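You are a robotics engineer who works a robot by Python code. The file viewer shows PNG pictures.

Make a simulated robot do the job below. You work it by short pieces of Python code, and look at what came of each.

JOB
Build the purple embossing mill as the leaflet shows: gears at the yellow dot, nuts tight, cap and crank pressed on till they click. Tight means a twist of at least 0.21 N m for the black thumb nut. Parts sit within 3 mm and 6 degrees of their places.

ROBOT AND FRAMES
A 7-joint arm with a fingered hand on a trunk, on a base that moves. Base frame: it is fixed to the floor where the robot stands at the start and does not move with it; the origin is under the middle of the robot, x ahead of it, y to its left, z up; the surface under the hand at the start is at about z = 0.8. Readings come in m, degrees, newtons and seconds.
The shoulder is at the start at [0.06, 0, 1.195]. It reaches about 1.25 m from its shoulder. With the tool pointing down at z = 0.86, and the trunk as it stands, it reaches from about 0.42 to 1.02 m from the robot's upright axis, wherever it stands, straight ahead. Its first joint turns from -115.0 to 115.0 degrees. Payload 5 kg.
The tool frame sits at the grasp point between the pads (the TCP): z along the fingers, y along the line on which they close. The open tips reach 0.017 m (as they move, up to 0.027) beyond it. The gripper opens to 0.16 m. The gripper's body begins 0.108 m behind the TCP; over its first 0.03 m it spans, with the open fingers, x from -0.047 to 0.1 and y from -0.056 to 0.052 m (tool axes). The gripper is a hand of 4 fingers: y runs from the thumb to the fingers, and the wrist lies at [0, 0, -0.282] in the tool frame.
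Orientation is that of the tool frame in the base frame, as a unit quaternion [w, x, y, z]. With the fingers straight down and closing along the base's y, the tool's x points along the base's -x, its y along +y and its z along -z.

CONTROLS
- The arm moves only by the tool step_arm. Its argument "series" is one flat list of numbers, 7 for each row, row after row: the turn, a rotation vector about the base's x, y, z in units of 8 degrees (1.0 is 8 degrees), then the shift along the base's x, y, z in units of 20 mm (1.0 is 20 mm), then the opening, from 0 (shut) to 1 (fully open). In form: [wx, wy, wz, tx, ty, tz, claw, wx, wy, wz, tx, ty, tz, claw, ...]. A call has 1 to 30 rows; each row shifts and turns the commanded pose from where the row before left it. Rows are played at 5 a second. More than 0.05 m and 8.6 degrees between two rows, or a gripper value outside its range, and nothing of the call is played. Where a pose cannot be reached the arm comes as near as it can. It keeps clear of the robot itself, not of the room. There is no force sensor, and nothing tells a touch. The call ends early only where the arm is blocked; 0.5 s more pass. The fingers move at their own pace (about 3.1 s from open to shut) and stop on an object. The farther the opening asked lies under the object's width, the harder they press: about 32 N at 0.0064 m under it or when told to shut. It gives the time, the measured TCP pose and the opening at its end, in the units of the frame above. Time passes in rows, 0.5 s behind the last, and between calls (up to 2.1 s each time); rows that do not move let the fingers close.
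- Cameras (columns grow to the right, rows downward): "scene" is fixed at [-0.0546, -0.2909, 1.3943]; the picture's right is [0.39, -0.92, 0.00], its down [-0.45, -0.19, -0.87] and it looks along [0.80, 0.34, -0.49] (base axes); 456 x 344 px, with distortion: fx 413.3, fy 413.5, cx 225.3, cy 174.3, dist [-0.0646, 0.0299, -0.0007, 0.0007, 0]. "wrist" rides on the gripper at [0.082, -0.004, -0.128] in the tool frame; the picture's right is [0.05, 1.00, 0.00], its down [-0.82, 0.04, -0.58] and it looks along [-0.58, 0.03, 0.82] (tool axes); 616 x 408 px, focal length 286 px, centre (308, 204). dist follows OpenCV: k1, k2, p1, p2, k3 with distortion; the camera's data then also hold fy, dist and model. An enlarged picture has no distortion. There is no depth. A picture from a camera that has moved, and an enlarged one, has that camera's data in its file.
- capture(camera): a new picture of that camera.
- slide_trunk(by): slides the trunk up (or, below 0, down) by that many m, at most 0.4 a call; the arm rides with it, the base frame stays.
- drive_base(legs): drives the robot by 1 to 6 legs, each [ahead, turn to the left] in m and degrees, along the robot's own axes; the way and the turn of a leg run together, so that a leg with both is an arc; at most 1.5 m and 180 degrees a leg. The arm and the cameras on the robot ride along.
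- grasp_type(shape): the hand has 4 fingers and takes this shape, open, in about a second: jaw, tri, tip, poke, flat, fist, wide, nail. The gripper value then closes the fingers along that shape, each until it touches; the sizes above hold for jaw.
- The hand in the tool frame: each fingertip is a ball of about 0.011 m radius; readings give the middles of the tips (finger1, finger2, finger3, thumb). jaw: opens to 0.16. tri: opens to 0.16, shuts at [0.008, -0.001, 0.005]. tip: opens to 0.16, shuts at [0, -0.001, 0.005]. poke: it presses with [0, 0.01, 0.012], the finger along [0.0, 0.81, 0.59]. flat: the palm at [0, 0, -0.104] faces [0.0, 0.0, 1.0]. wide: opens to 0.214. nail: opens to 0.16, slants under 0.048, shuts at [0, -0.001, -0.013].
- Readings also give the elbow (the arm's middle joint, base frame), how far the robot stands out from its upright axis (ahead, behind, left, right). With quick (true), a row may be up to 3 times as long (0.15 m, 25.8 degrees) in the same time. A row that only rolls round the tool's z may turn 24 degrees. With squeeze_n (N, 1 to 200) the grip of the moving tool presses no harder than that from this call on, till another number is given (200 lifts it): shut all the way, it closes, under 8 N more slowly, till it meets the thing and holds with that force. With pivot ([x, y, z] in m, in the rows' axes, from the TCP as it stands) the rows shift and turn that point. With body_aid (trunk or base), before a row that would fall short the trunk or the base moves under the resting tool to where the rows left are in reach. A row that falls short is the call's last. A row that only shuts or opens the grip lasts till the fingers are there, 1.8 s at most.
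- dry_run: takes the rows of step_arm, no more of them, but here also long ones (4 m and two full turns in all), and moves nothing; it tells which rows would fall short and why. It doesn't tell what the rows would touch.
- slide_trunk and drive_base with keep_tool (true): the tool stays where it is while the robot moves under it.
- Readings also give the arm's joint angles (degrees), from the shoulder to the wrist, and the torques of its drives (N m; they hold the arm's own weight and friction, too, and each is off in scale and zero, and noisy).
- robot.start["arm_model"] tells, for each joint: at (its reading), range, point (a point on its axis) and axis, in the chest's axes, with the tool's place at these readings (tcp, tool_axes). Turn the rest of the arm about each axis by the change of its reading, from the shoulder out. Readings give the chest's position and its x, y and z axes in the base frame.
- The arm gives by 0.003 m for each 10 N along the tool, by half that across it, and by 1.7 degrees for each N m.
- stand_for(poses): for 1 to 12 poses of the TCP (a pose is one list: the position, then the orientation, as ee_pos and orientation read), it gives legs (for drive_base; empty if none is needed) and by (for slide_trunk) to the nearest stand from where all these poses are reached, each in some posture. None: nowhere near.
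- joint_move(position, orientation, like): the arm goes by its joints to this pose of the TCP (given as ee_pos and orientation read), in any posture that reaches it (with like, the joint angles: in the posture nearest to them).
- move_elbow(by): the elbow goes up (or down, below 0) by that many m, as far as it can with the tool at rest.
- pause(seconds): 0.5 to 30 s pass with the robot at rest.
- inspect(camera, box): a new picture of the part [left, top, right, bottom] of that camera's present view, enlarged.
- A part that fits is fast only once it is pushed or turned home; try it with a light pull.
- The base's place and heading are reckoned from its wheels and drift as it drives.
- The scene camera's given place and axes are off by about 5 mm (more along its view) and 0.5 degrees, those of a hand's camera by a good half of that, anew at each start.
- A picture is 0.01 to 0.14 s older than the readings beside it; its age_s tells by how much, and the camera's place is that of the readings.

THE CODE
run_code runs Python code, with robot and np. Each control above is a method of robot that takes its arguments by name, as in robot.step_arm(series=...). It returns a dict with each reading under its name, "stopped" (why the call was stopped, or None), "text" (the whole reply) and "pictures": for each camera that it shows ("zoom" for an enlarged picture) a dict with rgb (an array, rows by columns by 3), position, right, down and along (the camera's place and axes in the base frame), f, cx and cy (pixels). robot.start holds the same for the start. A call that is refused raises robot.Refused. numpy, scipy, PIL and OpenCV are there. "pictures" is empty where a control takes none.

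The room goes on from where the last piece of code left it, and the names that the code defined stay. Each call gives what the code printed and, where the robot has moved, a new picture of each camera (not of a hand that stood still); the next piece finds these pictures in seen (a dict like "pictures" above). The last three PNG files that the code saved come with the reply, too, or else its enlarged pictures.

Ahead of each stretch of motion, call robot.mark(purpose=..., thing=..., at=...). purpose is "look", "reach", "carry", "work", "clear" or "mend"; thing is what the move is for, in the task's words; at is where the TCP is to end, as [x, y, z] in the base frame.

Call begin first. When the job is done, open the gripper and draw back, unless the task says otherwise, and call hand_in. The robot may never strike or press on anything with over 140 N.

Request:
begin()

```text
The code runs in /workdir/runs/start0.
t: 0.0
ee_pos: [0.6023, -0.212, 1.1398]
orientation: [0.0, 0.0, 1.0, 0.0]
grip_width: 0.16
shape: jaw
fingertips: [[0.0296, 0.09, 0.0074], [-0.0001, 0.0892, 0.0065], [-0.0295, 0.0903, 0.0072], [-0.0003, -0.0915, 0.0042]]
joint angles: [44.3, 18.6, 27.5, 109.7, -10.4, 54.1, -101.9]
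joint torques: [1.79, -30.26, 1.1, -14.24, 0.18, -0.42, 0.23]
elbow: [0.2145, -0.1219, 1.6566]
trunk travel left (down, up): [-0.55, 0.44]
robot x, y, heading: [0.0042, 0.0011, 0.1]
stands out: [0.662, 0.31, 0.35, 0.35]
chest position: [0.0002, 0.0004, 1.1948]
chest axes: [[1.0, 0.0, -0.0001], [0.0, 1.0, 0.0], [0.0001, 0.0, 1.0]]
at 0 s; pictures: scene, wrist
```

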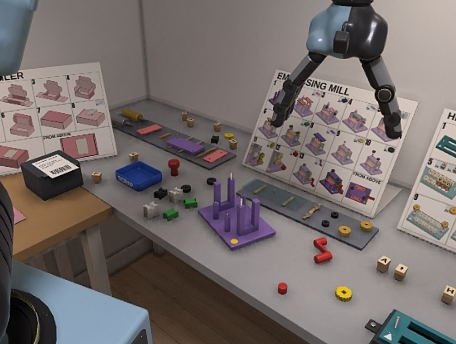

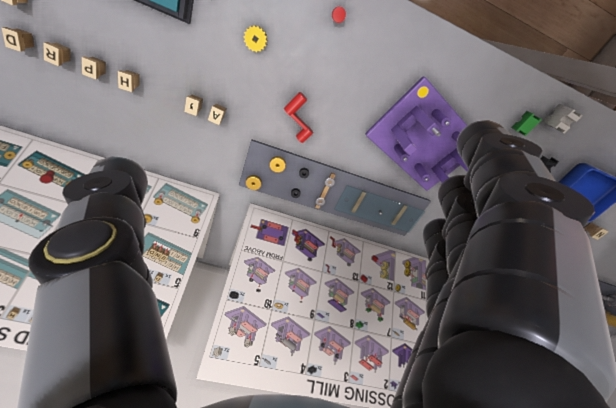

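```python
from PIL import Image
import cv2
print(robot.start.keys())
print(robot.start['text'])
print(robot.start['arm_model'])
for k,v in robot.start['pictures'].items():
    print(k,{a:(b if a!='rgb' else b.shape) for a,b in v.items()})
r=robot.inspect(camera='scene',box=[240,60,425,220])
print(r['text'])
z=r['pictures']['zoom'];print({a:(b if a!='rgb' else b.shape) for a,b in z.items()})
```

```text
dict_keys(['stopped', 'text', 't', 'ee_pos', 'orientation', 'grip_width', 'shape', 'fingertips', 'joint angles', 'joint torques', 'elbow', 'trunk travel left (down, up)', 'robot x, y, heading', 'stands out', 'chest position', 'chest axes', 'pictures', 'arm_model'])
t: 0.0
ee_pos: [0.6023, -0.212, 1.1398]
orientation: [0.0, 0.0, 1.0, 0.0]
grip_width: 0.16
shape: jaw
fingertips: [[0.0296, 0.09, 0.0074], [-0.0001, 0.0892, 0.0065], [-0.0295, 0.0903, 0.0072], [-0.0003, -0.0915, 0.0042]]
joint angles: [44.3, 18.6, 27.5, 109.7, -10.4, 54.1, -101.9]
joint torques: [1.79, -30.26, 1.1, -14.24, 0.18, -0.42, 0.23]
elbow: [0.2145, -0.1219, 1.6566]
trunk travel left (down, up): [-0.55, 0.44]
robot x, y, heading: [0.0042, 0.0011, 0.1]
stands out: [0.662, 0.31, 0.35, 0.35]
chest position: [0.0002, 0.0004, 1.1948]
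chest axes: [[1.0, 0.0, -0.0001], [0.0, 1.0, 0.0], [0.0001, 0.0, 1.0]]
{'at': [44.3, 18.59, 27.5, 109.69, -10.41, 54.15, -101.9], 'range': [[-112.0, 112.0], [-18.0, 155.0], [-147.0, 147.0], [2.0, 147.0], [-164.0, 164.0], [-115.0, 115.0], [-172.0, 172.0]], 'point': [[0.0599, 0.0, -0.0999], [0.0599, 0.0, 0.0001], [0.0941, -0.0333, 0.142], [0.2137, -0.1222, 0.461], [0.3535, -0.1596, 0.4091], [0.602, -0.2118, 0.2256], [0.6021, -0.2117, 0.1556]], 'axis': [[0.0001, 0.0, -1.0], [0.6984, 0.7157, 0.0], [0.2281, -0.2226, 0.9478], [0.3062, 0.9405, 0.1472], [0.7933, -0.1666, -0.5856], [0.206, 0.9785, 0.0007], [0.0003, 0.0007, -1.0]], 'slides': [False, False, False, False, False, False, False], 'tcp': [0.6021, -0.2116, -0.0561], 'tool_axes': [[-1.0, -0.0001, -0.0003], [-0.0001, 1.0, 0.0007], [0.0003, 0.0007, -1.0]]}
scene {'position': array([-0.0546, -0.2909,  1.3943]), 'right': array([ 0.3933, -0.9194,  0.    ]), 'down': array([-0.4529, -0.1938, -0.8702]), 'along': array([ 0.8001,  0.3423, -0.4926]), 'f': 413.3, 'cx': 225.3, 'cy': 174.3, 'fy': 413.5, 'dist': array([-0.0646,  0.0299, -0.0007,  0.0007,  0.    ]), 'model': 'radial', 'age_s': 0.03, 'rgb': (344, 456, 3)}
wrist {'position': array([ 0.521 , -0.2183,  1.2656]), 'right': array([-0.052 ,  0.9987,  0.001 ]), 'down': array([0.8152, 0.0419, 0.5777]), 'along': array([ 0.5769,  0.0309, -0.8162]), 'f': 286.2, 'cx': 308.0, 'cy': 204.0, 'age_s': 0.037, 'rgb': (408, 616, 3)}
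2.13 times; it has an f, cx and cy of its own
{'position': array([-0.0546, -0.2909,  1.3943]), 'right': array([ 0.3933, -0.9194,  0.    ]), 'down': array([-0.4529, -0.1938, -0.8702]), 'along': array([ 0.8001,  0.3423, -0.4926]), 'f': 882.2, 'cx': -4.4, 'cy': 247.6, 'age_s': 0.03, 'rgb': (347, 456, 3)}
at 0 s; pictures: 002_zoom.png
```

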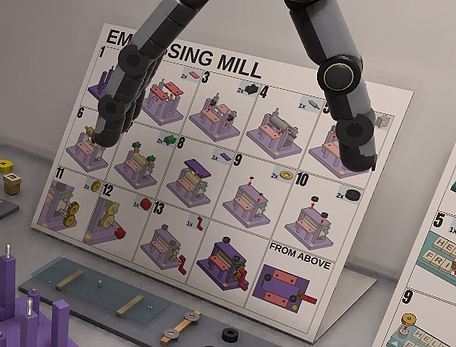

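```python
def zoom(cam,box,name=None,rot=False,scale=1):
    r=robot.inspect(camera=cam,box=[int(b) for b in box])
    z=r['pictures']['zoom']
    if name:
        im=Image.fromarray(z['rgb'])
        if rot: im=im.rotate(180)
        if scale!=1: im=im.resize((int(im.width*scale),int(im.height*scale)),Image.LANCZOS)
        im.save(name)
    return z
z=zoom('scene',[262,72,338,129],'a.png',scale=2)
z=zoom('scene',[310,80,386,137],'b.png',scale=2)
z=zoom('scene',[250,108,326,165],'c.png',scale=2)
```

```text
at 0 s; pictures: a.png, b.png, c.png
```

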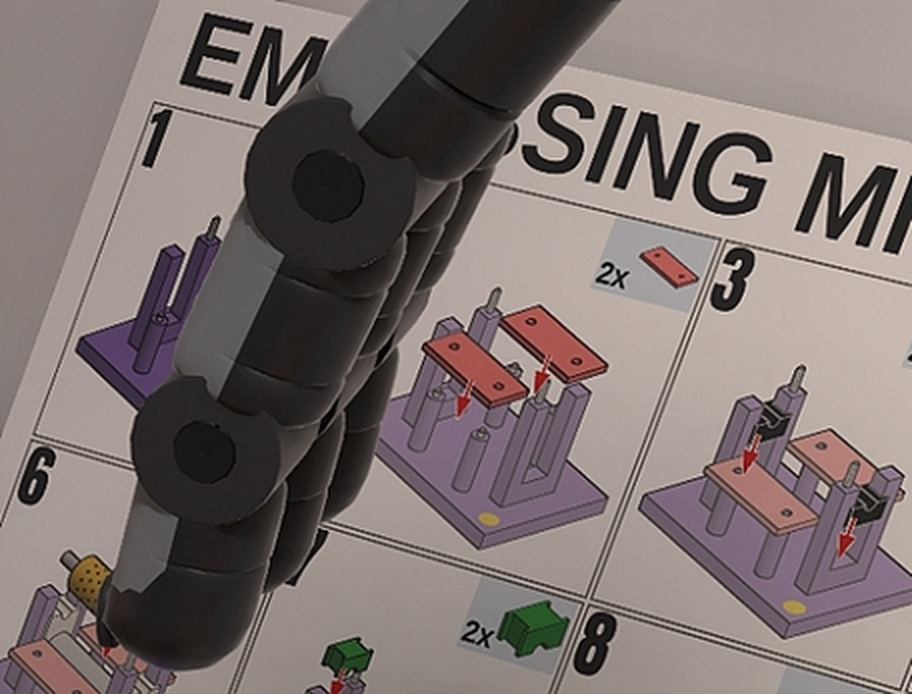

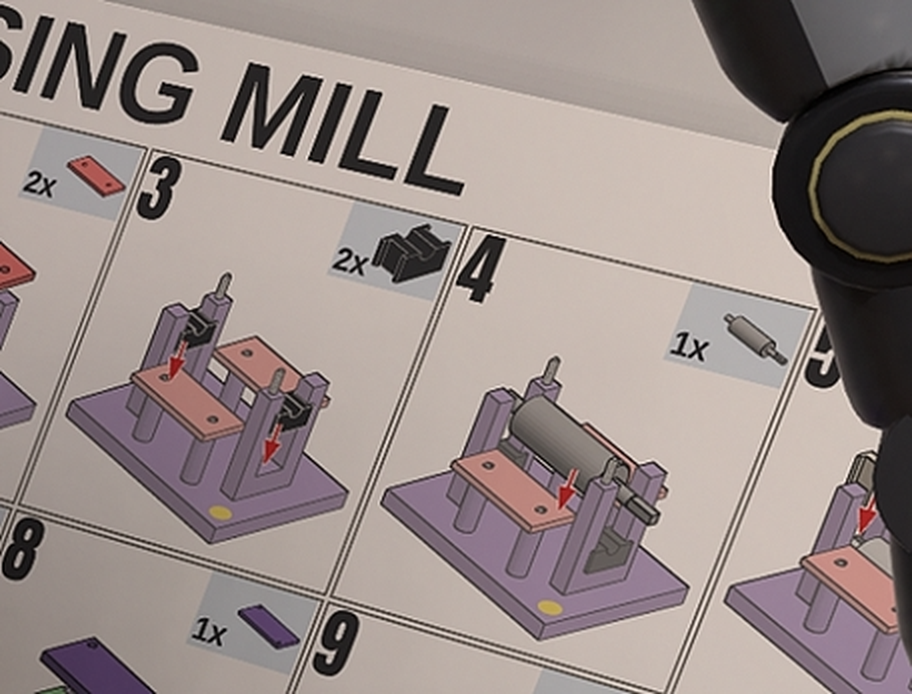

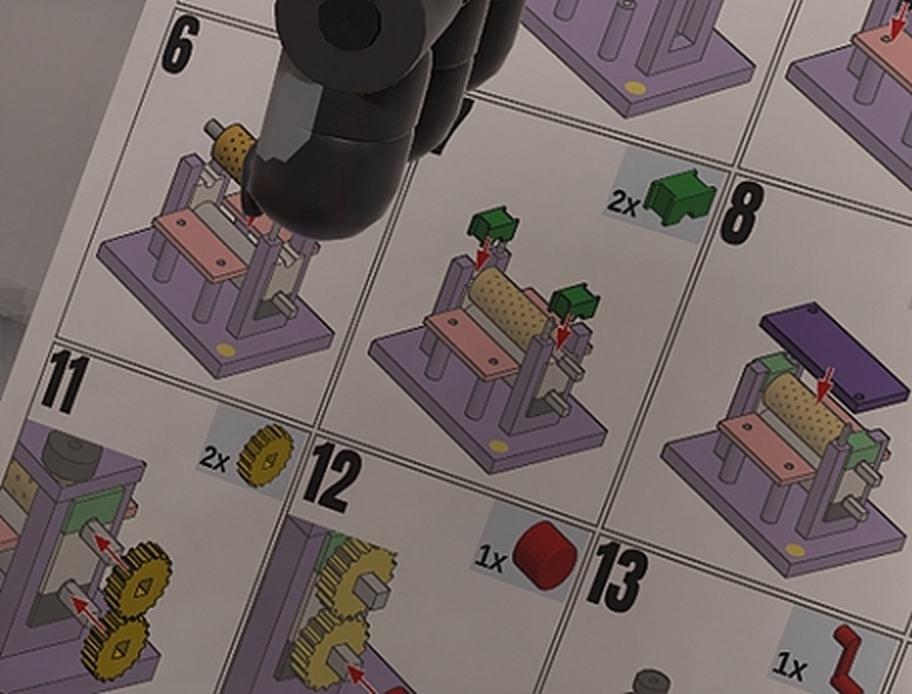

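```python
z=zoom('scene',[315,122,391,179],'a.png',scale=2)
z=zoom('scene',[240,140,316,197],'b.png',scale=2)
z=zoom('scene',[305,155,381,212],'c.png',scale=2)
```

```text
at 0 s; pictures: a.png, b.png, c.png
```

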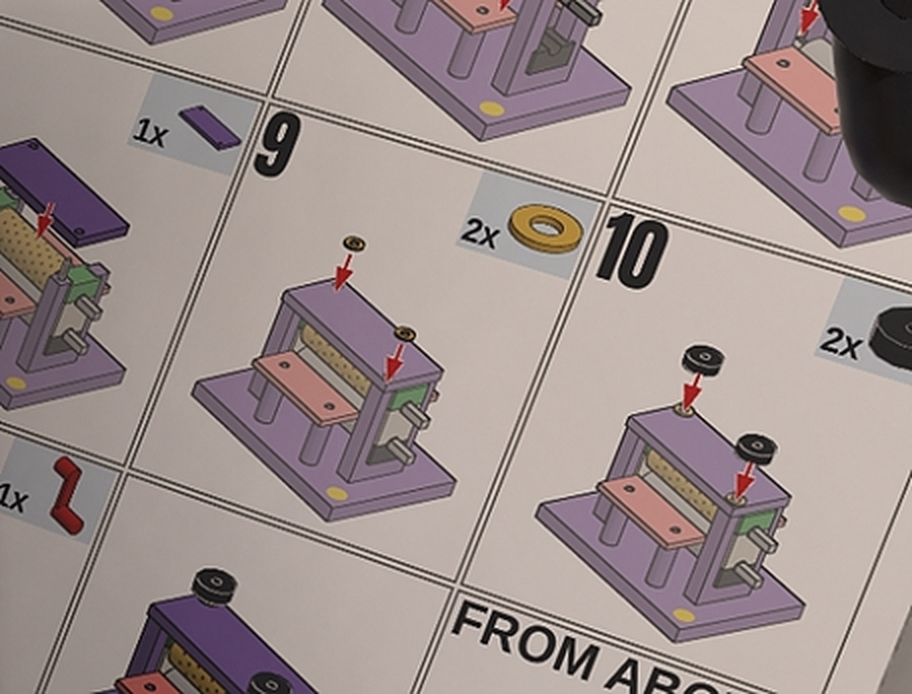

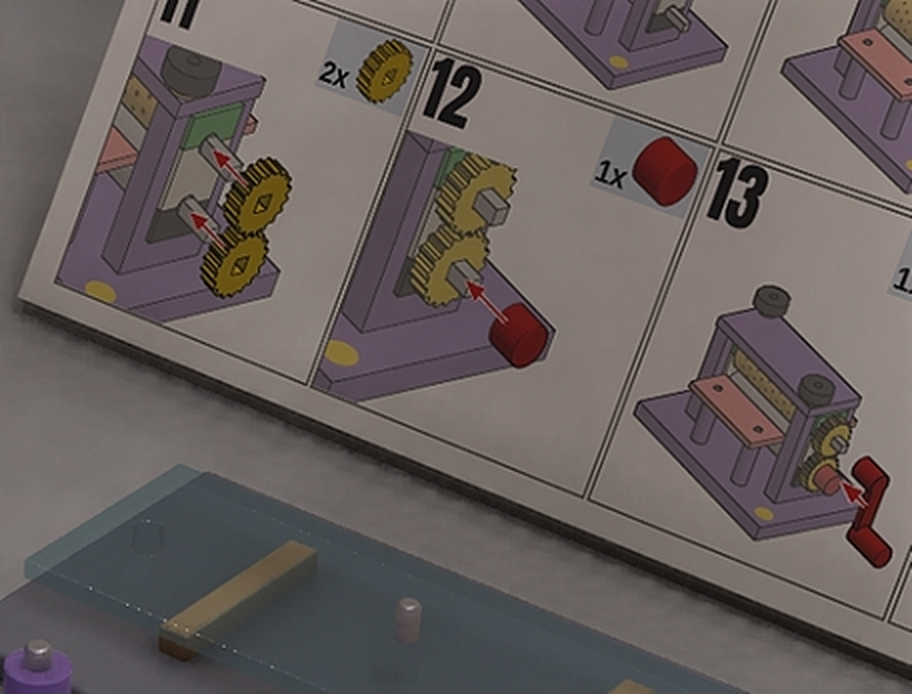

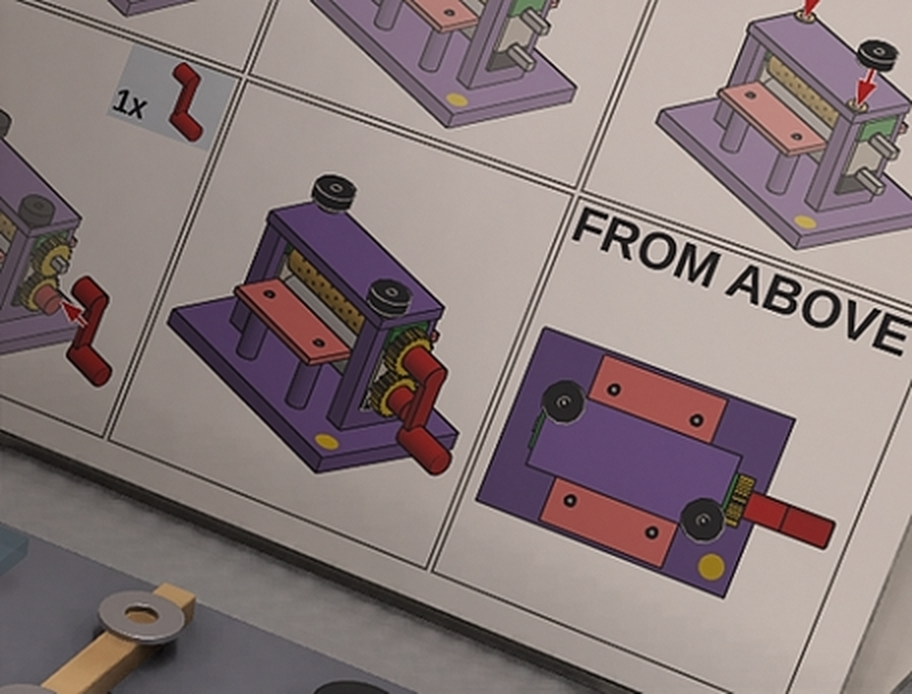

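```python
z=zoom('wrist',[205,290,325,380],'a.png',rot=True,scale=1.6)
z=zoom('wrist',[320,295,440,385],'b.png',rot=True,scale=1.6)
z=zoom('wrist',[235,205,338,273],'c.png',rot=True,scale=1.6)
```

```text
at 0 s; pictures: a.png, b.png, c.png
```

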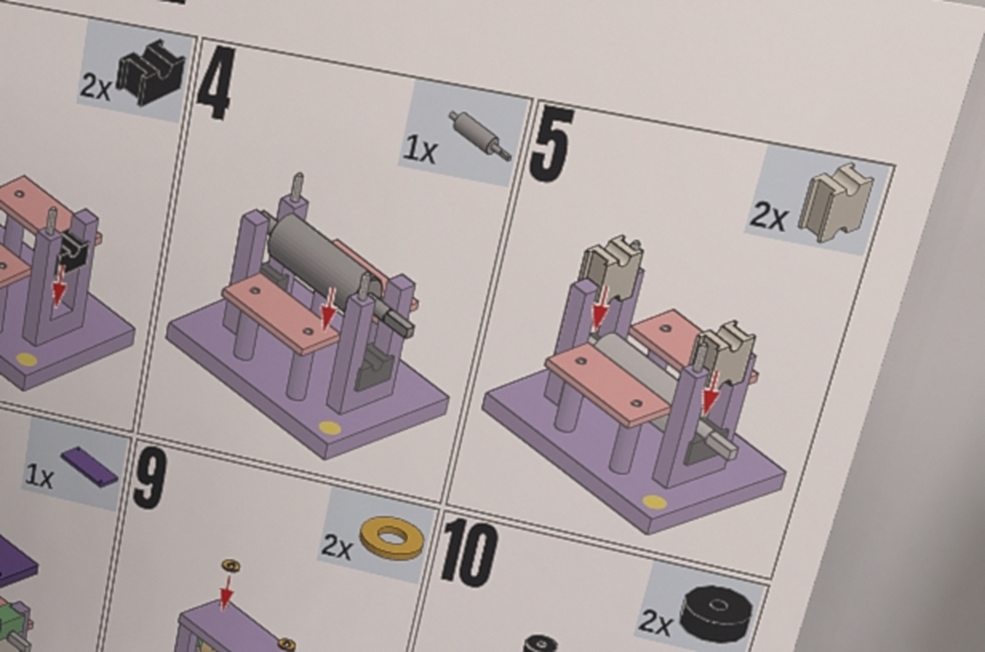

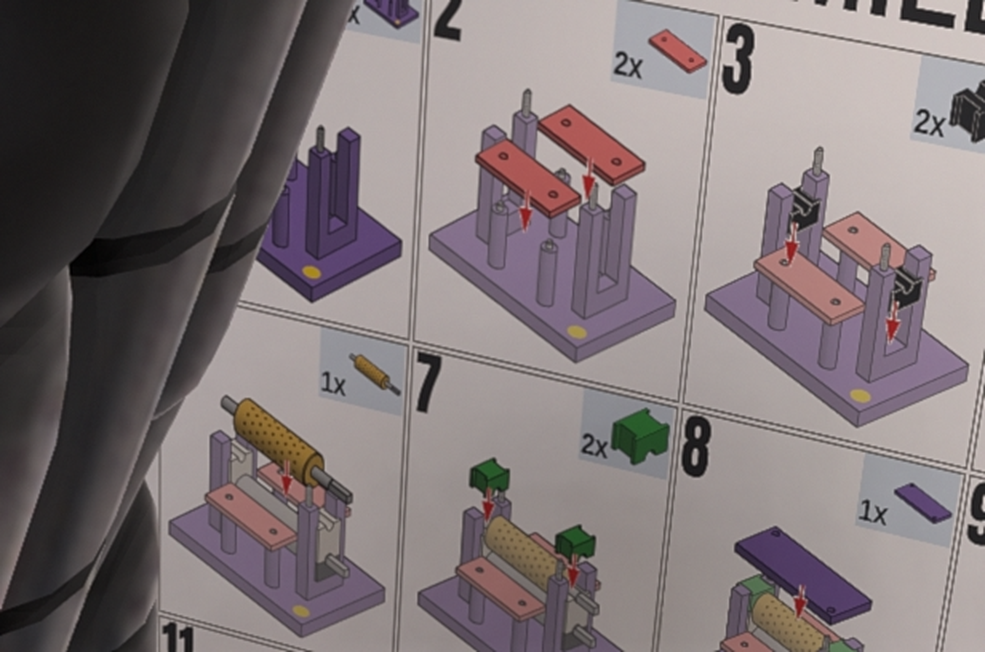

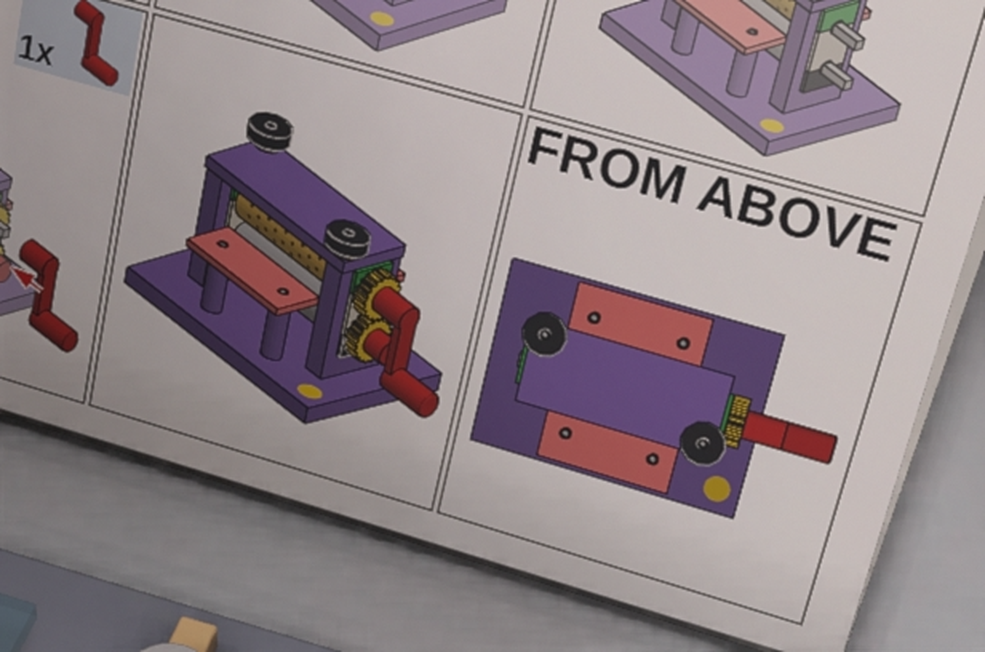

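```python
z=zoom('scene',[105,100,245,175],'a.png',scale=2)
z=zoom('scene',[125,160,225,235],'b.png',scale=2)
z=zoom('scene',[185,165,295,255],'c.png',scale=2)
```

```text
at 0 s; pictures: a.png, b.png, c.png
```

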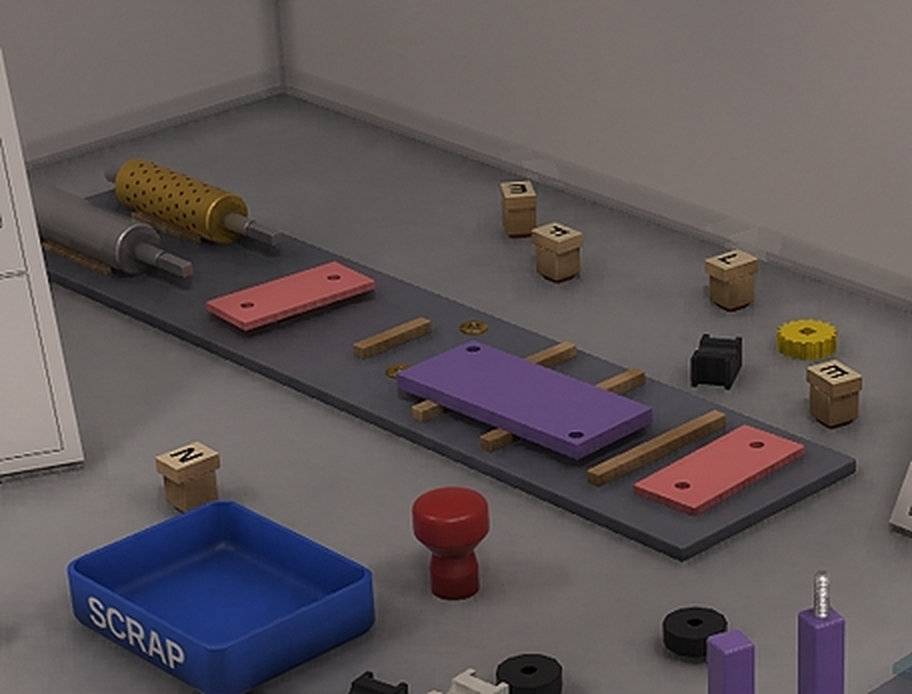

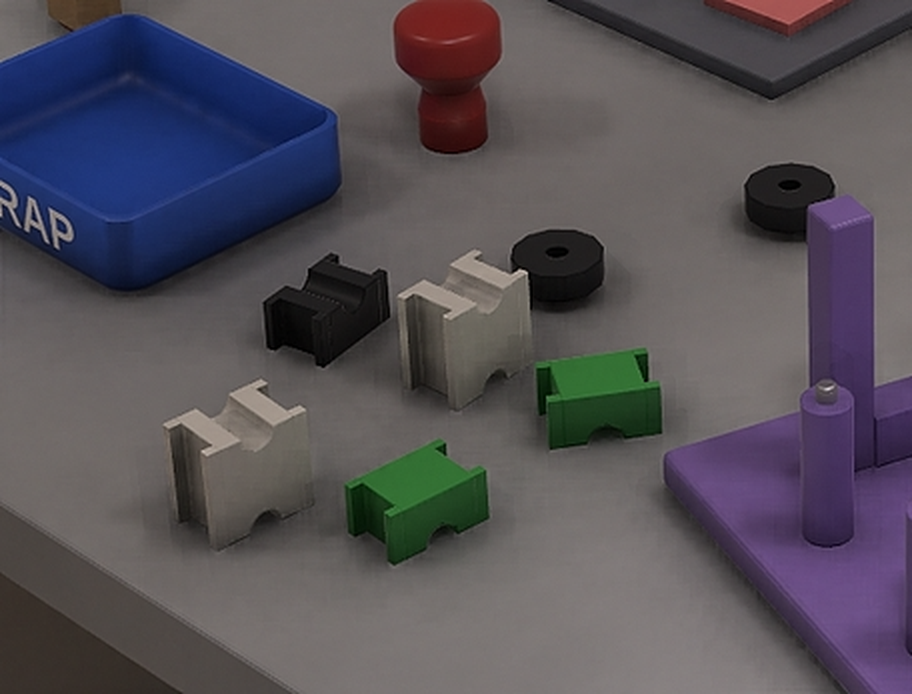

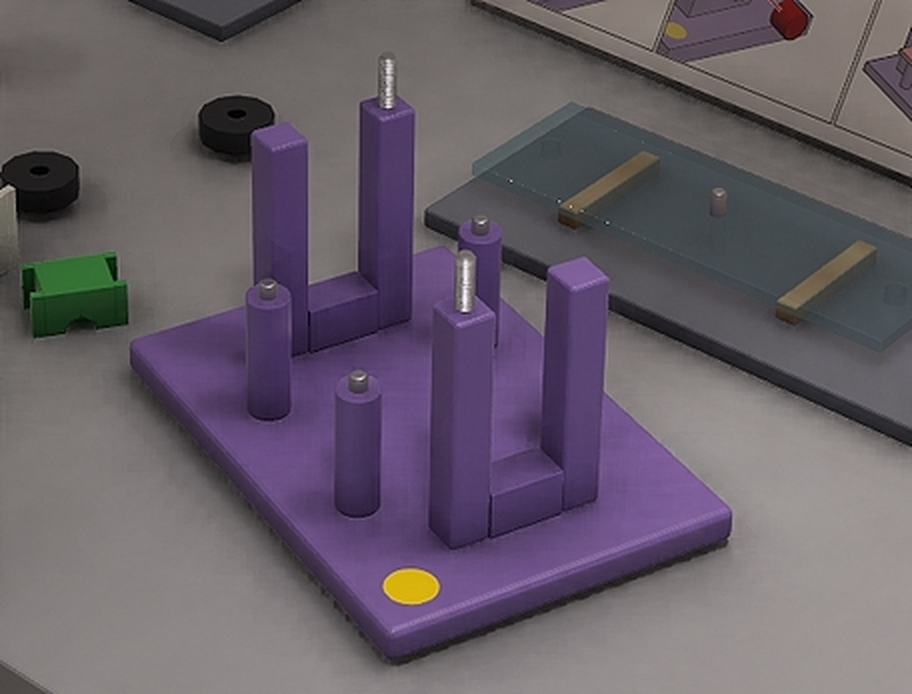

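```python
z=zoom('scene',[265,225,375,310],'a.png',scale=2)
z=zoom('scene',[280,185,385,260],'b.png',scale=2)
z=zoom('scene',[0,55,135,190],'c.png',scale=2)
```

```text
at 0 s; pictures: a.png, b.png, c.png
```

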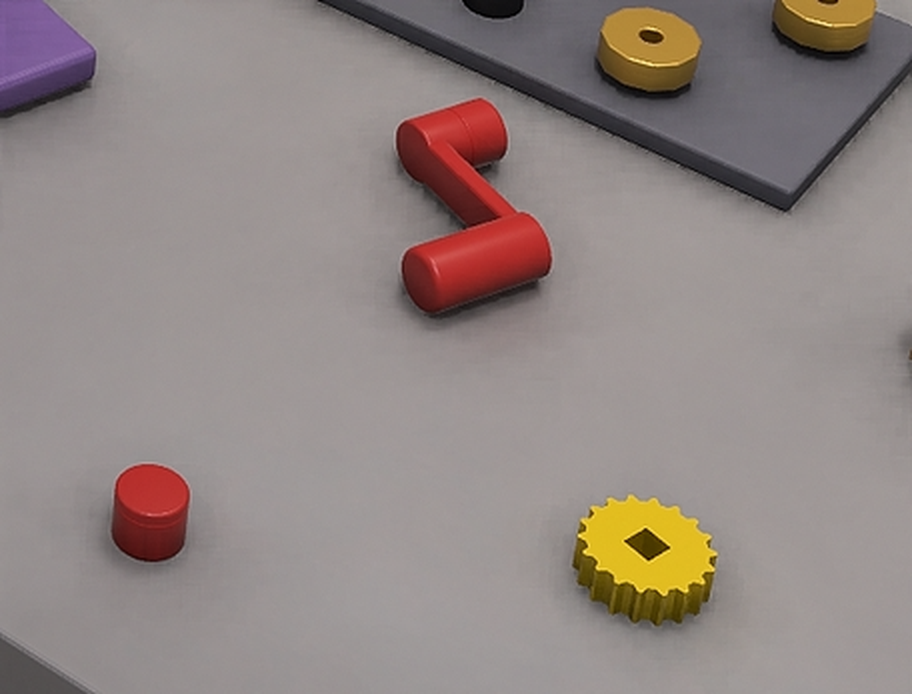

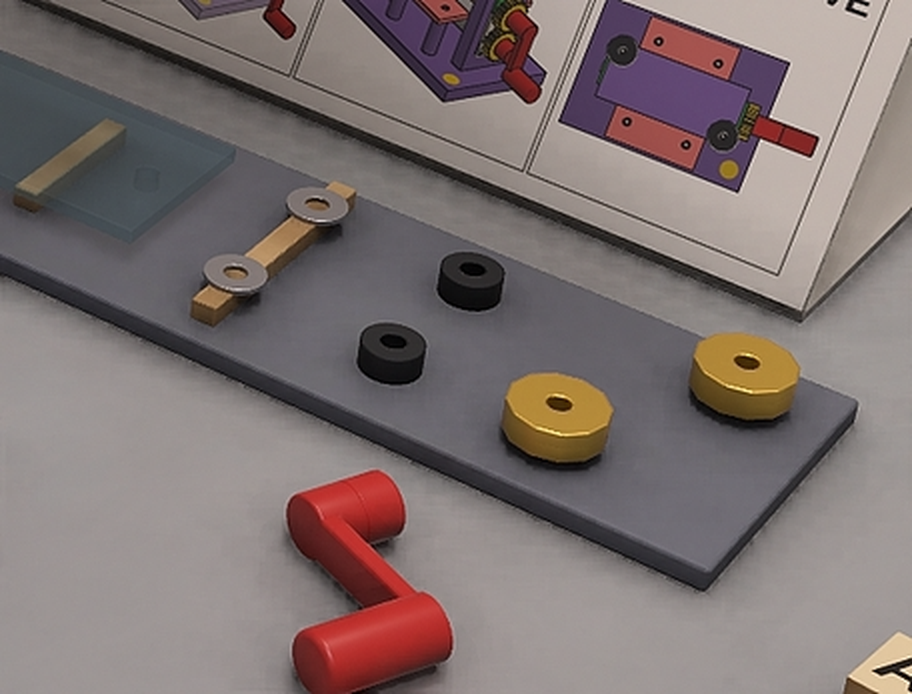

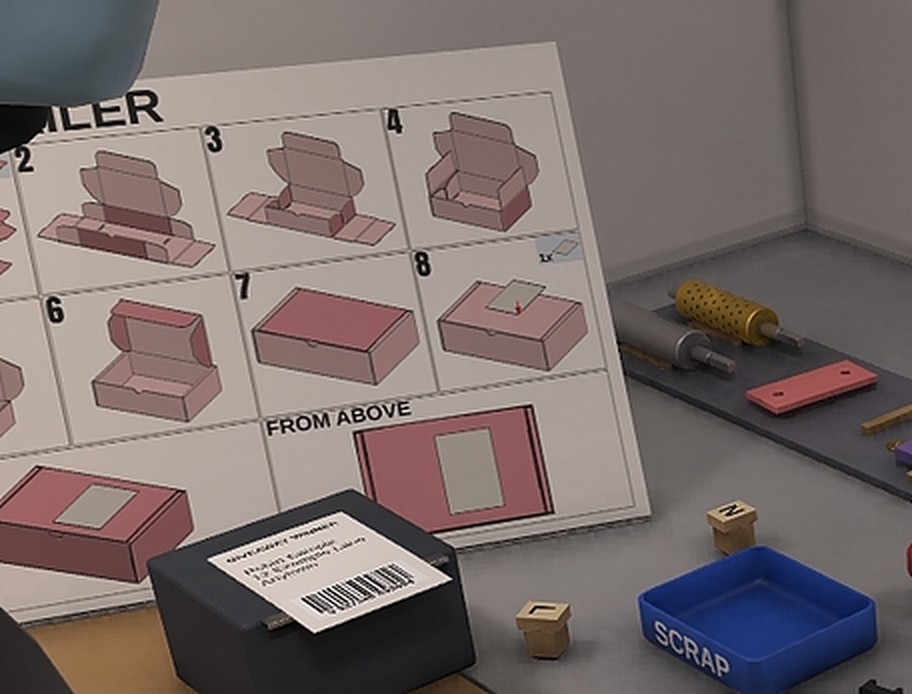

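```python
z=zoom('wrist',[350,70,500,195],'a.png',scale=1.6)
z=zoom('wrist',[230,0,370,100],'b.png',scale=1.6)
z=zoom('wrist',[230,85,370,215],'c.png',scale=1.6)
```

```text
at 0 s; pictures: a.png, b.png, c.png
```

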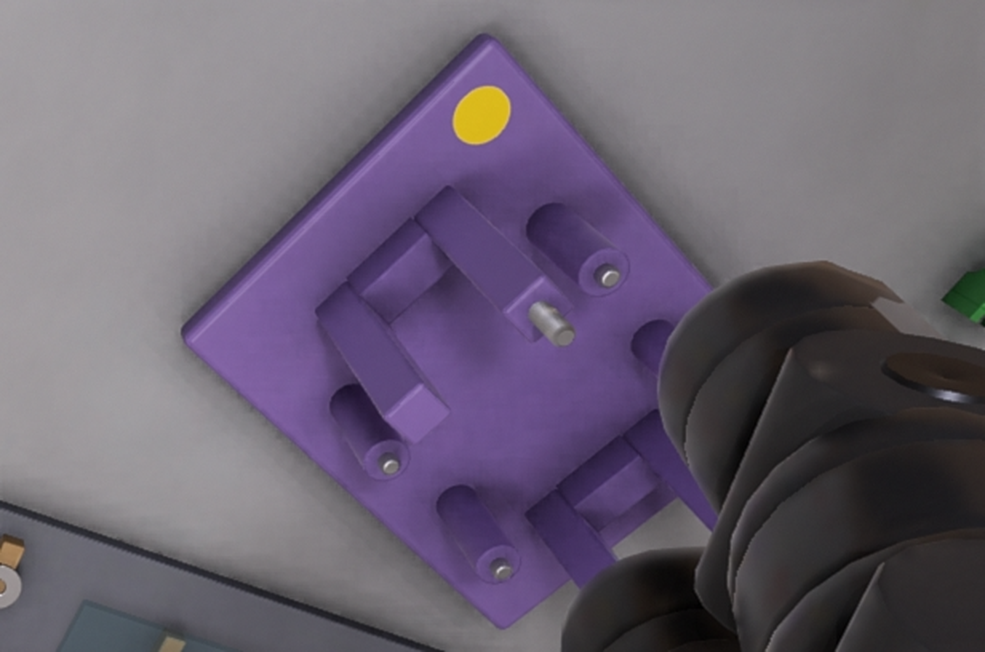

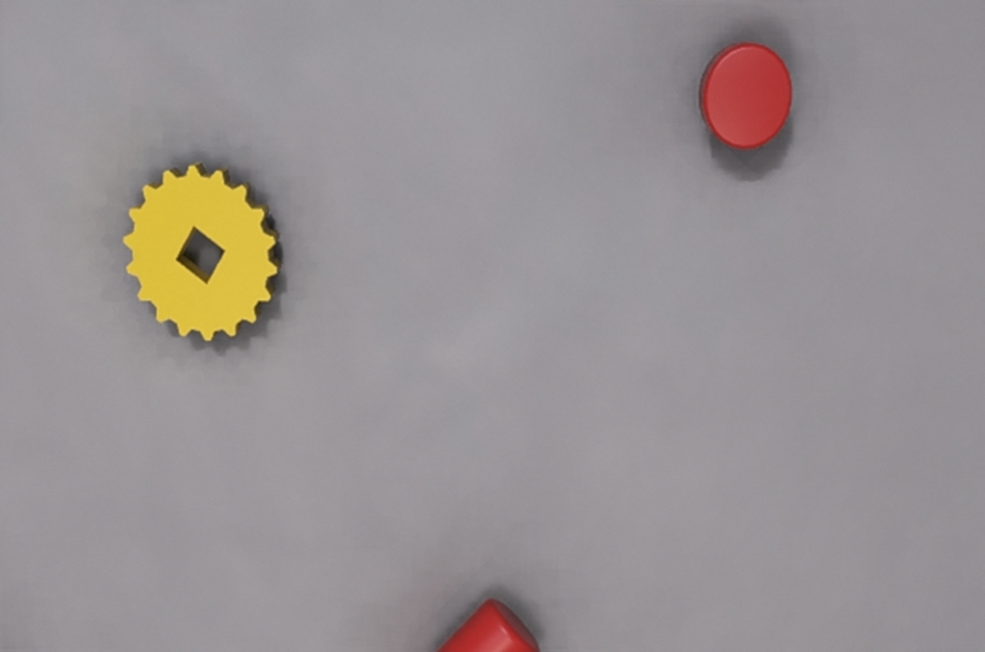

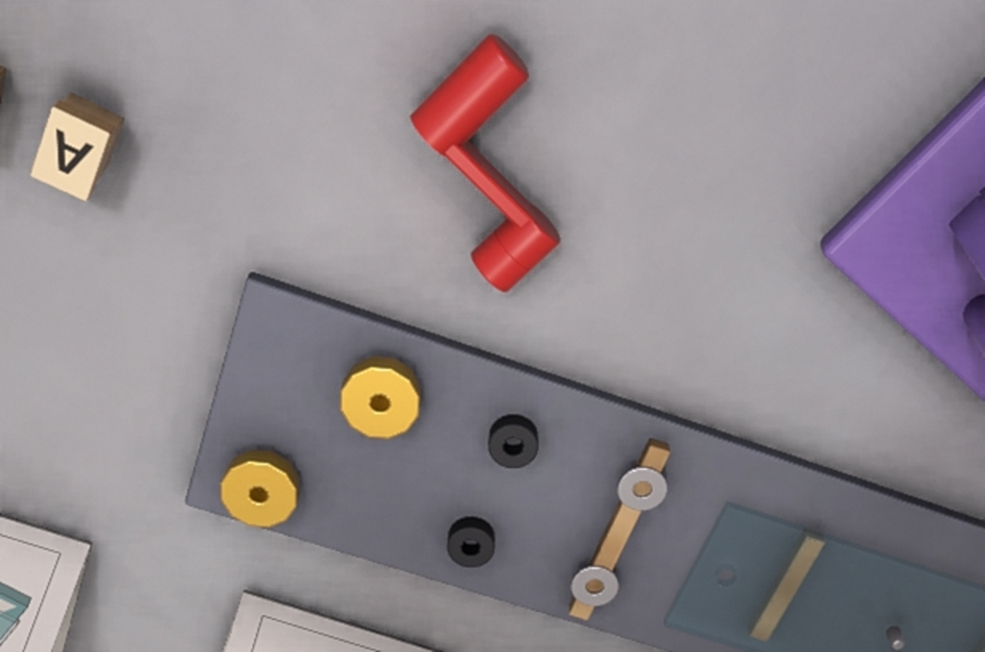

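```python
from scipy.spatial.transform import Rotation as Rot
from scipy.optimize import least_squares
from PIL import ImageDraw
np.set_printoptions(precision=4,suppress=True,linewidth=150)
def camR(p):
    M=np.stack([p['right'],p['down'],p['along']],1).astype(float)
    U,S,Vt=np.linalg.svd(M); return U@Vt
def ray(p,u,v,s=1):
    x=(u/s-p['cx'])/p['f']; y=(v/s-p['cy'])/p.get('fy',p['f'])
    if 'dist' in p and p['dist'] is not None:
        xy=cv2.undistortPoints(np.array([[[x,y]]],float),np.eye(3),np.array(p['dist'],float))[0,0]; x,y=xy
    d=camR(p)@np.array([x,y,1.]); return np.array(p['position'],float),d/np.linalg.norm(d)
def onz(p,u,v,z,s=1):
    o,d=ray(p,u,v,s); return o+d*(z-o[2])/d[2]
def proj(p,P,s=1):
    P=np.atleast_2d(P); c=(P-p['position'])@camR(p)
    x=c[:,0]/c[:,2];y=c[:,1]/c[:,2]
    if 'dist' in p and p['dist'] is not None:
        k1,k2,p1,p2,k3=p['dist'];r2=x*x+y*y;f=1+k1*r2+k2*r2*r2+k3*r2**3
        x,y=x*f+2*p1*x*y+p2*(r2+2*x*x),y*f+p1*(r2+2*y*y)+2*p2*x*y
    return np.stack([x*p['f']+p['cx'],y*p.get('fy',p['f'])+p['cy']],1)*s
def tri(rays):
    A=np.zeros((3,3));b=np.zeros(3)
    for o,d in rays:
        M=np.eye(3)-np.outer(d,d);A+=M;b+=M@o
    P=np.linalg.solve(A,b)
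    return P,[round(float(np.linalg.norm(np.cross(P-o,d)))*1000,2) for o,d in rays]
S_base=zoom('scene',[185,165,295,255]); W_base=zoom('wrist',[350,70,500,195])
print(S_base['rgb'].shape,W_base['rgb'].shape)
pts={'dot':((411,586),(482,115)),'studN':((466,254),(563,335)),'pinA':((358,374),(609,277)),'postNR':((578,268),(418,412)),'pinC':((481,218),(503,572)),
'cornerdot':((393,640),(485,38)),'cornerR':((731,510),(185,337))}
for k,(a,b) in pts.items():
    print(k,*tri([ray(S_base,*a,2),ray(W_base,*b,1.6)]))
S0=robot.start['pictures']['scene'];W0=robot.start['pictures']['wrist']
for k,uv in dict(gear1=(344,293),cap=(283,289),crank=(322,250),nut1=(211,181),nut2=(186,189),green1=(190,204),green2=(170,215),white1=(175,197),white2=(151,211),black1=(161,194),black2=(215,140),gear2=(229,137),redA=(216,155),redB=(150,130),top=(185,146),wash1=(177,134),wash2=(165,141),yroll=(133,115),groll=(118,120),wallcorner=(148,98),leafL=(241,165),leafR=(373,221),mailer=(118,156),tableedge1=(100,200),tableedge2=(310,343),scrap=(139,178),stamp=(174,174)).items():
    print(k,onz(S0,*uv,0.805))
```

```text
(347, 456, 3) (408, 616, 3)
dot [ 0.6257 -0.0278  0.8058] [6.58, 6.58]
studN [ 0.656  -0.0308  0.903 ] [6.42, 6.42]
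pinA [0.6576 0.0028 0.8512] [6.61, 6.61]
postNR [ 0.6854 -0.0554  0.8873] [6.88, 6.88]
pinC [0.756  0.0018 0.8492] [6.39, 6.39]
cornerdot [ 0.6053 -0.0311  0.8021] [7.05, 7.05]
cornerR [ 0.6975 -0.1038  0.8067] [7.23, 7.23]
gear1 [ 0.5645 -0.2755  0.805 ]
cap [ 0.5293 -0.1634  0.805 ]
crank [ 0.6758 -0.2093  0.805 ]
nut1 [0.8515 0.1405 0.805 ]
nut2 [0.7856 0.1851 0.805 ]
green1 [0.7244 0.1411 0.805 ]
green2 [0.6612 0.1639 0.805 ]
white1 [0.7384 0.1929 0.805 ]
white2 [0.6574 0.2164 0.805 ]
black1 [0.7365 0.2346 0.805 ]
black2 [1.1059 0.2436 0.805 ]
gear2 [1.1472 0.2094 0.805 ]
redA [1.0046 0.1941 0.805 ]
redB [1.0924 0.4933 0.805 ]
top [1.0242 0.3151 0.805 ]
wash1 [1.0992 0.3867 0.805 ]
wash2 [1.0323 0.3959 0.805 ]
yroll [1.1921 0.6341 0.805 ]
groll [1.1266 0.6574 0.805 ]
wallcorner [1.386  0.6888 0.805 ]
leafL [0.9734 0.0974 0.805 ]
leafR [ 0.8318 -0.3019  0.805 ]
mailer [0.8769 0.4759 0.805 ]
tableedge1 [0.6473 0.3669 0.805 ]
tableedge2 [ 0.4255 -0.2415  0.805 ]
scrap [0.7857 0.3369 0.805 ]
stamp [0.8456 0.2561 0.805 ]
at 0 s; pictures: 021_zoom.png, 022_zoom.png
```

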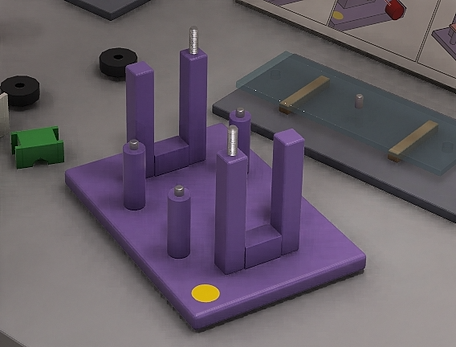

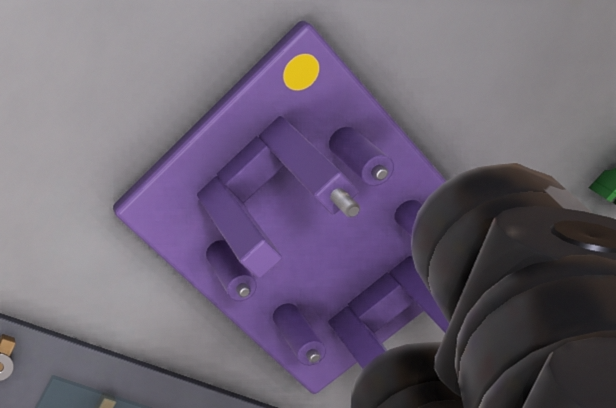

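```python
def Rdown(yaw):
    # tool z down, tool y (thumb->fingers) at heading yaw (deg)
    a=np.radians(yaw); y=np.array([np.cos(a),np.sin(a),0]); z=np.array([0,0,-1.]); return np.stack([np.cross(y,z),y,z],1)
def quat(R):
    q=Rot.from_matrix(R).as_quat(); return [float(q[3]),float(q[0]),float(q[1]),float(q[2])]
def Rq(q): return Rot.from_quat([q[1],q[2],q[3],q[0]]).as_matrix()
for k,uv in dict(w0=(0,262),w1=(108,215),w2=(60,236),g0=(100,208),g1=(200,271),g2=(312,343)).items():
    print(k,onz(S0,*uv,0.795))
for yaw in (-20,160):
  r=robot.stand_for(poses=[[1.19,0.63,0.82]+quat(Rdown(yaw)),[1.13,0.65,0.82]+quat(Rdown(yaw)),[0.70,0.01,0.85]+quat(Rdown(50))])
  print(r['text'])
z=zoom('scene',[0,170,230,344],'a.png',scale=2)
im=Image.open('a.png'); im=im.point(lambda v:int(255*(v/255)**0.6)); im.save('a.png')
z=zoom('wrist',[400,0,616,143],'b.png',scale=1.5)
```

```text
w0 [0.3703 0.4235 0.795 ]
w1 [0.6109 0.3155 0.795 ]
w2 [0.495 0.367 0.795]
g0 [0.6284 0.354  0.795 ]
g1 [0.5211 0.0129 0.795 ]
g2 [ 0.435  -0.2438  0.795 ]
legs: None
by: None
legs: None
by: None
at 0 s; pictures: scene, wrist, a.png, b.png
```

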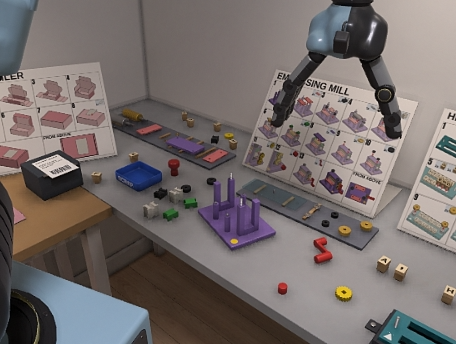

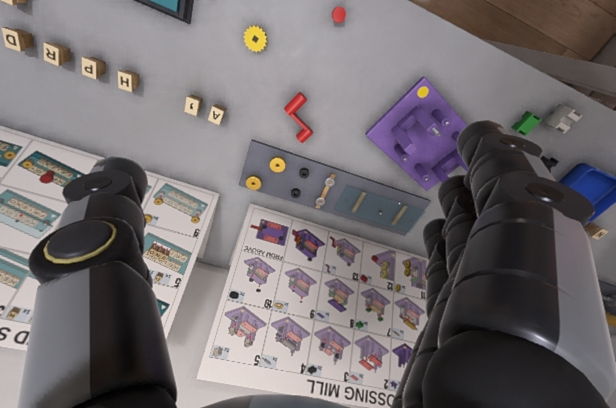

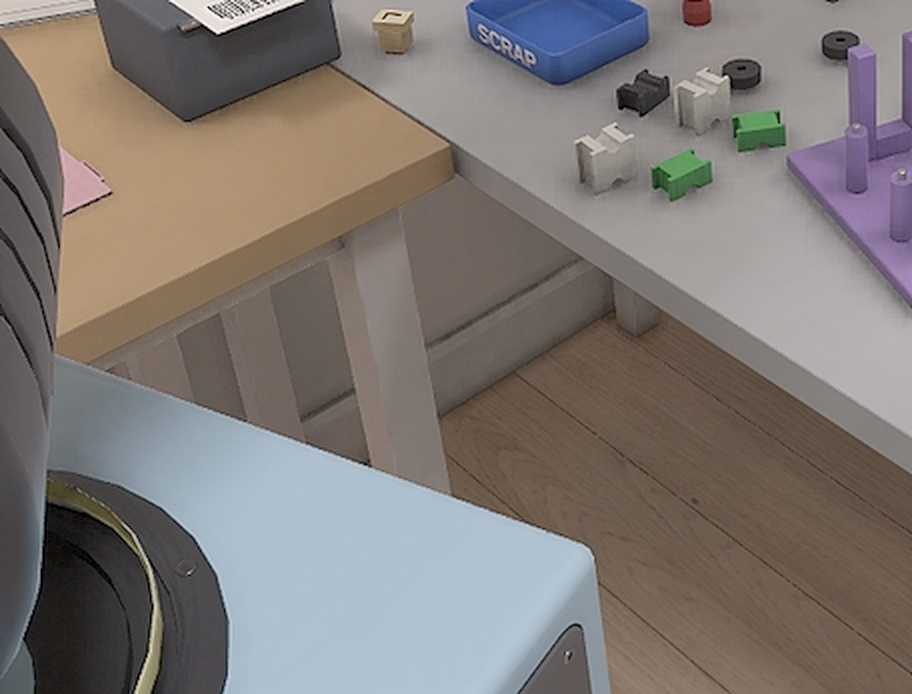

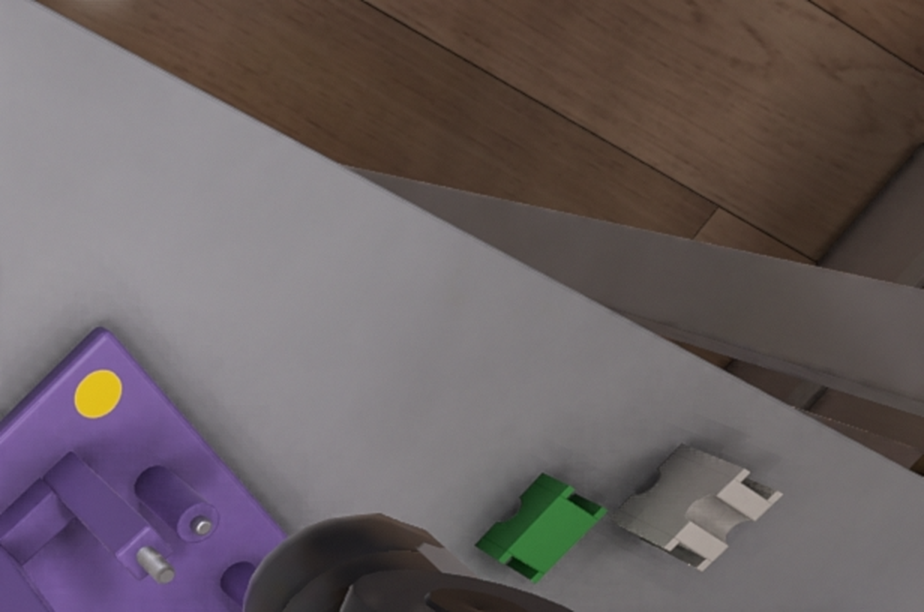

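```python
def Rtilt(R,heading,tilt):
    # lean tool z outward toward heading by tilt deg
    a=np.radians(heading); ax=np.array([np.sin(a),-np.cos(a),0]); return Rot.from_rotvec(ax*np.radians(tilt)).as_matrix()@R
print(Rtilt(Rdown(0),0,30)[:,2])
for name,P in dict(yroll=[1.19,0.63,0.82],groll=[1.13,0.65,0.82],redB=[1.09,0.49,0.81],wash=[1.10,0.39,0.81],gear2=[1.15,0.21,0.81],redA=[1.0,0.19,0.81]).items():
  for t in (0,20,40):
    r=robot.stand_for(poses=[P+quat(Rtilt(Rdown(-20),25,t))])
    print(name,t,r['text'].replace('\n',' '))
for z in (0.9,1.0,1.05,1.1): print(onz(S0,148,310,z),onz(S0,14,260,z))
```

```text
[ 0.5    0.    -0.866]
yroll 0 legs: [[0.525, 0.0], [0.0, -15.0]] by: 0.0
yroll 20 legs: [[0.525, 0.0], [0.0, -15.0]] by: 0.0
yroll 40 legs: [[0.0, 11.3], [0.3824, 0.0], [0.0, -11.3]] by: 0.0
groll 0 legs: [[0.525, 0.0], [0.0, -15.0]] by: 0.0
groll 20 legs: [[0.0, 11.3], [0.3824, 0.0], [0.0, -11.3]] by: 0.0
groll 40 legs: [[0.0, 26.6], [0.3354, 0.0], [0.0, -26.6]] by: 0.0
redB 0 legs: [[0.45, 0.0]] by: 0.0
redB 20 legs: [[0.0, 14.0], [0.3092, 0.0], [0.0, -14.0]] by: 0.0
redB 40 legs: [[0.0, 18.4], [0.2372, 0.0], [0.0, -18.4]] by: 0.0
wash 0 legs: [[0.0, 11.3], [0.3824, 0.0], [0.0, -11.3]] by: 0.0
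wash 20 legs: [[0.0, 33.7], [0.2704, 0.0], [0.0, -33.7]] by: 0.0
wash 40 legs: [[0.0, 45.0], [0.2121, 0.0], [0.0, -45.0]] by: 0.0
gear2 0 legs: [[0.375, 0.0]] by: 0.0
gear2 20 legs: [[0.3, 0.0]] by: 0.0
gear2 40 legs: [[0.225, 0.0]] by: 0.0
redA 0 legs: [[0.225, 0.0]] by: 0.0
redA 20 legs: [[0.15, 0.0]] by: 0.0
redA 40 legs: [[0.075, 0.0]] by: 0.0
[ 0.3097 -0.005   0.9   ] [0.3103 0.2793 0.9   ]
[ 0.236  -0.0628  1.    ] [0.2364 0.1639 1.    ]
[ 0.1992 -0.0918  1.05  ] [0.1995 0.1062 1.05  ]
[ 0.1623 -0.1207  1.1   ] [0.1626 0.0486 1.1   ]
at 0 s; pictures: scene, wrist
```

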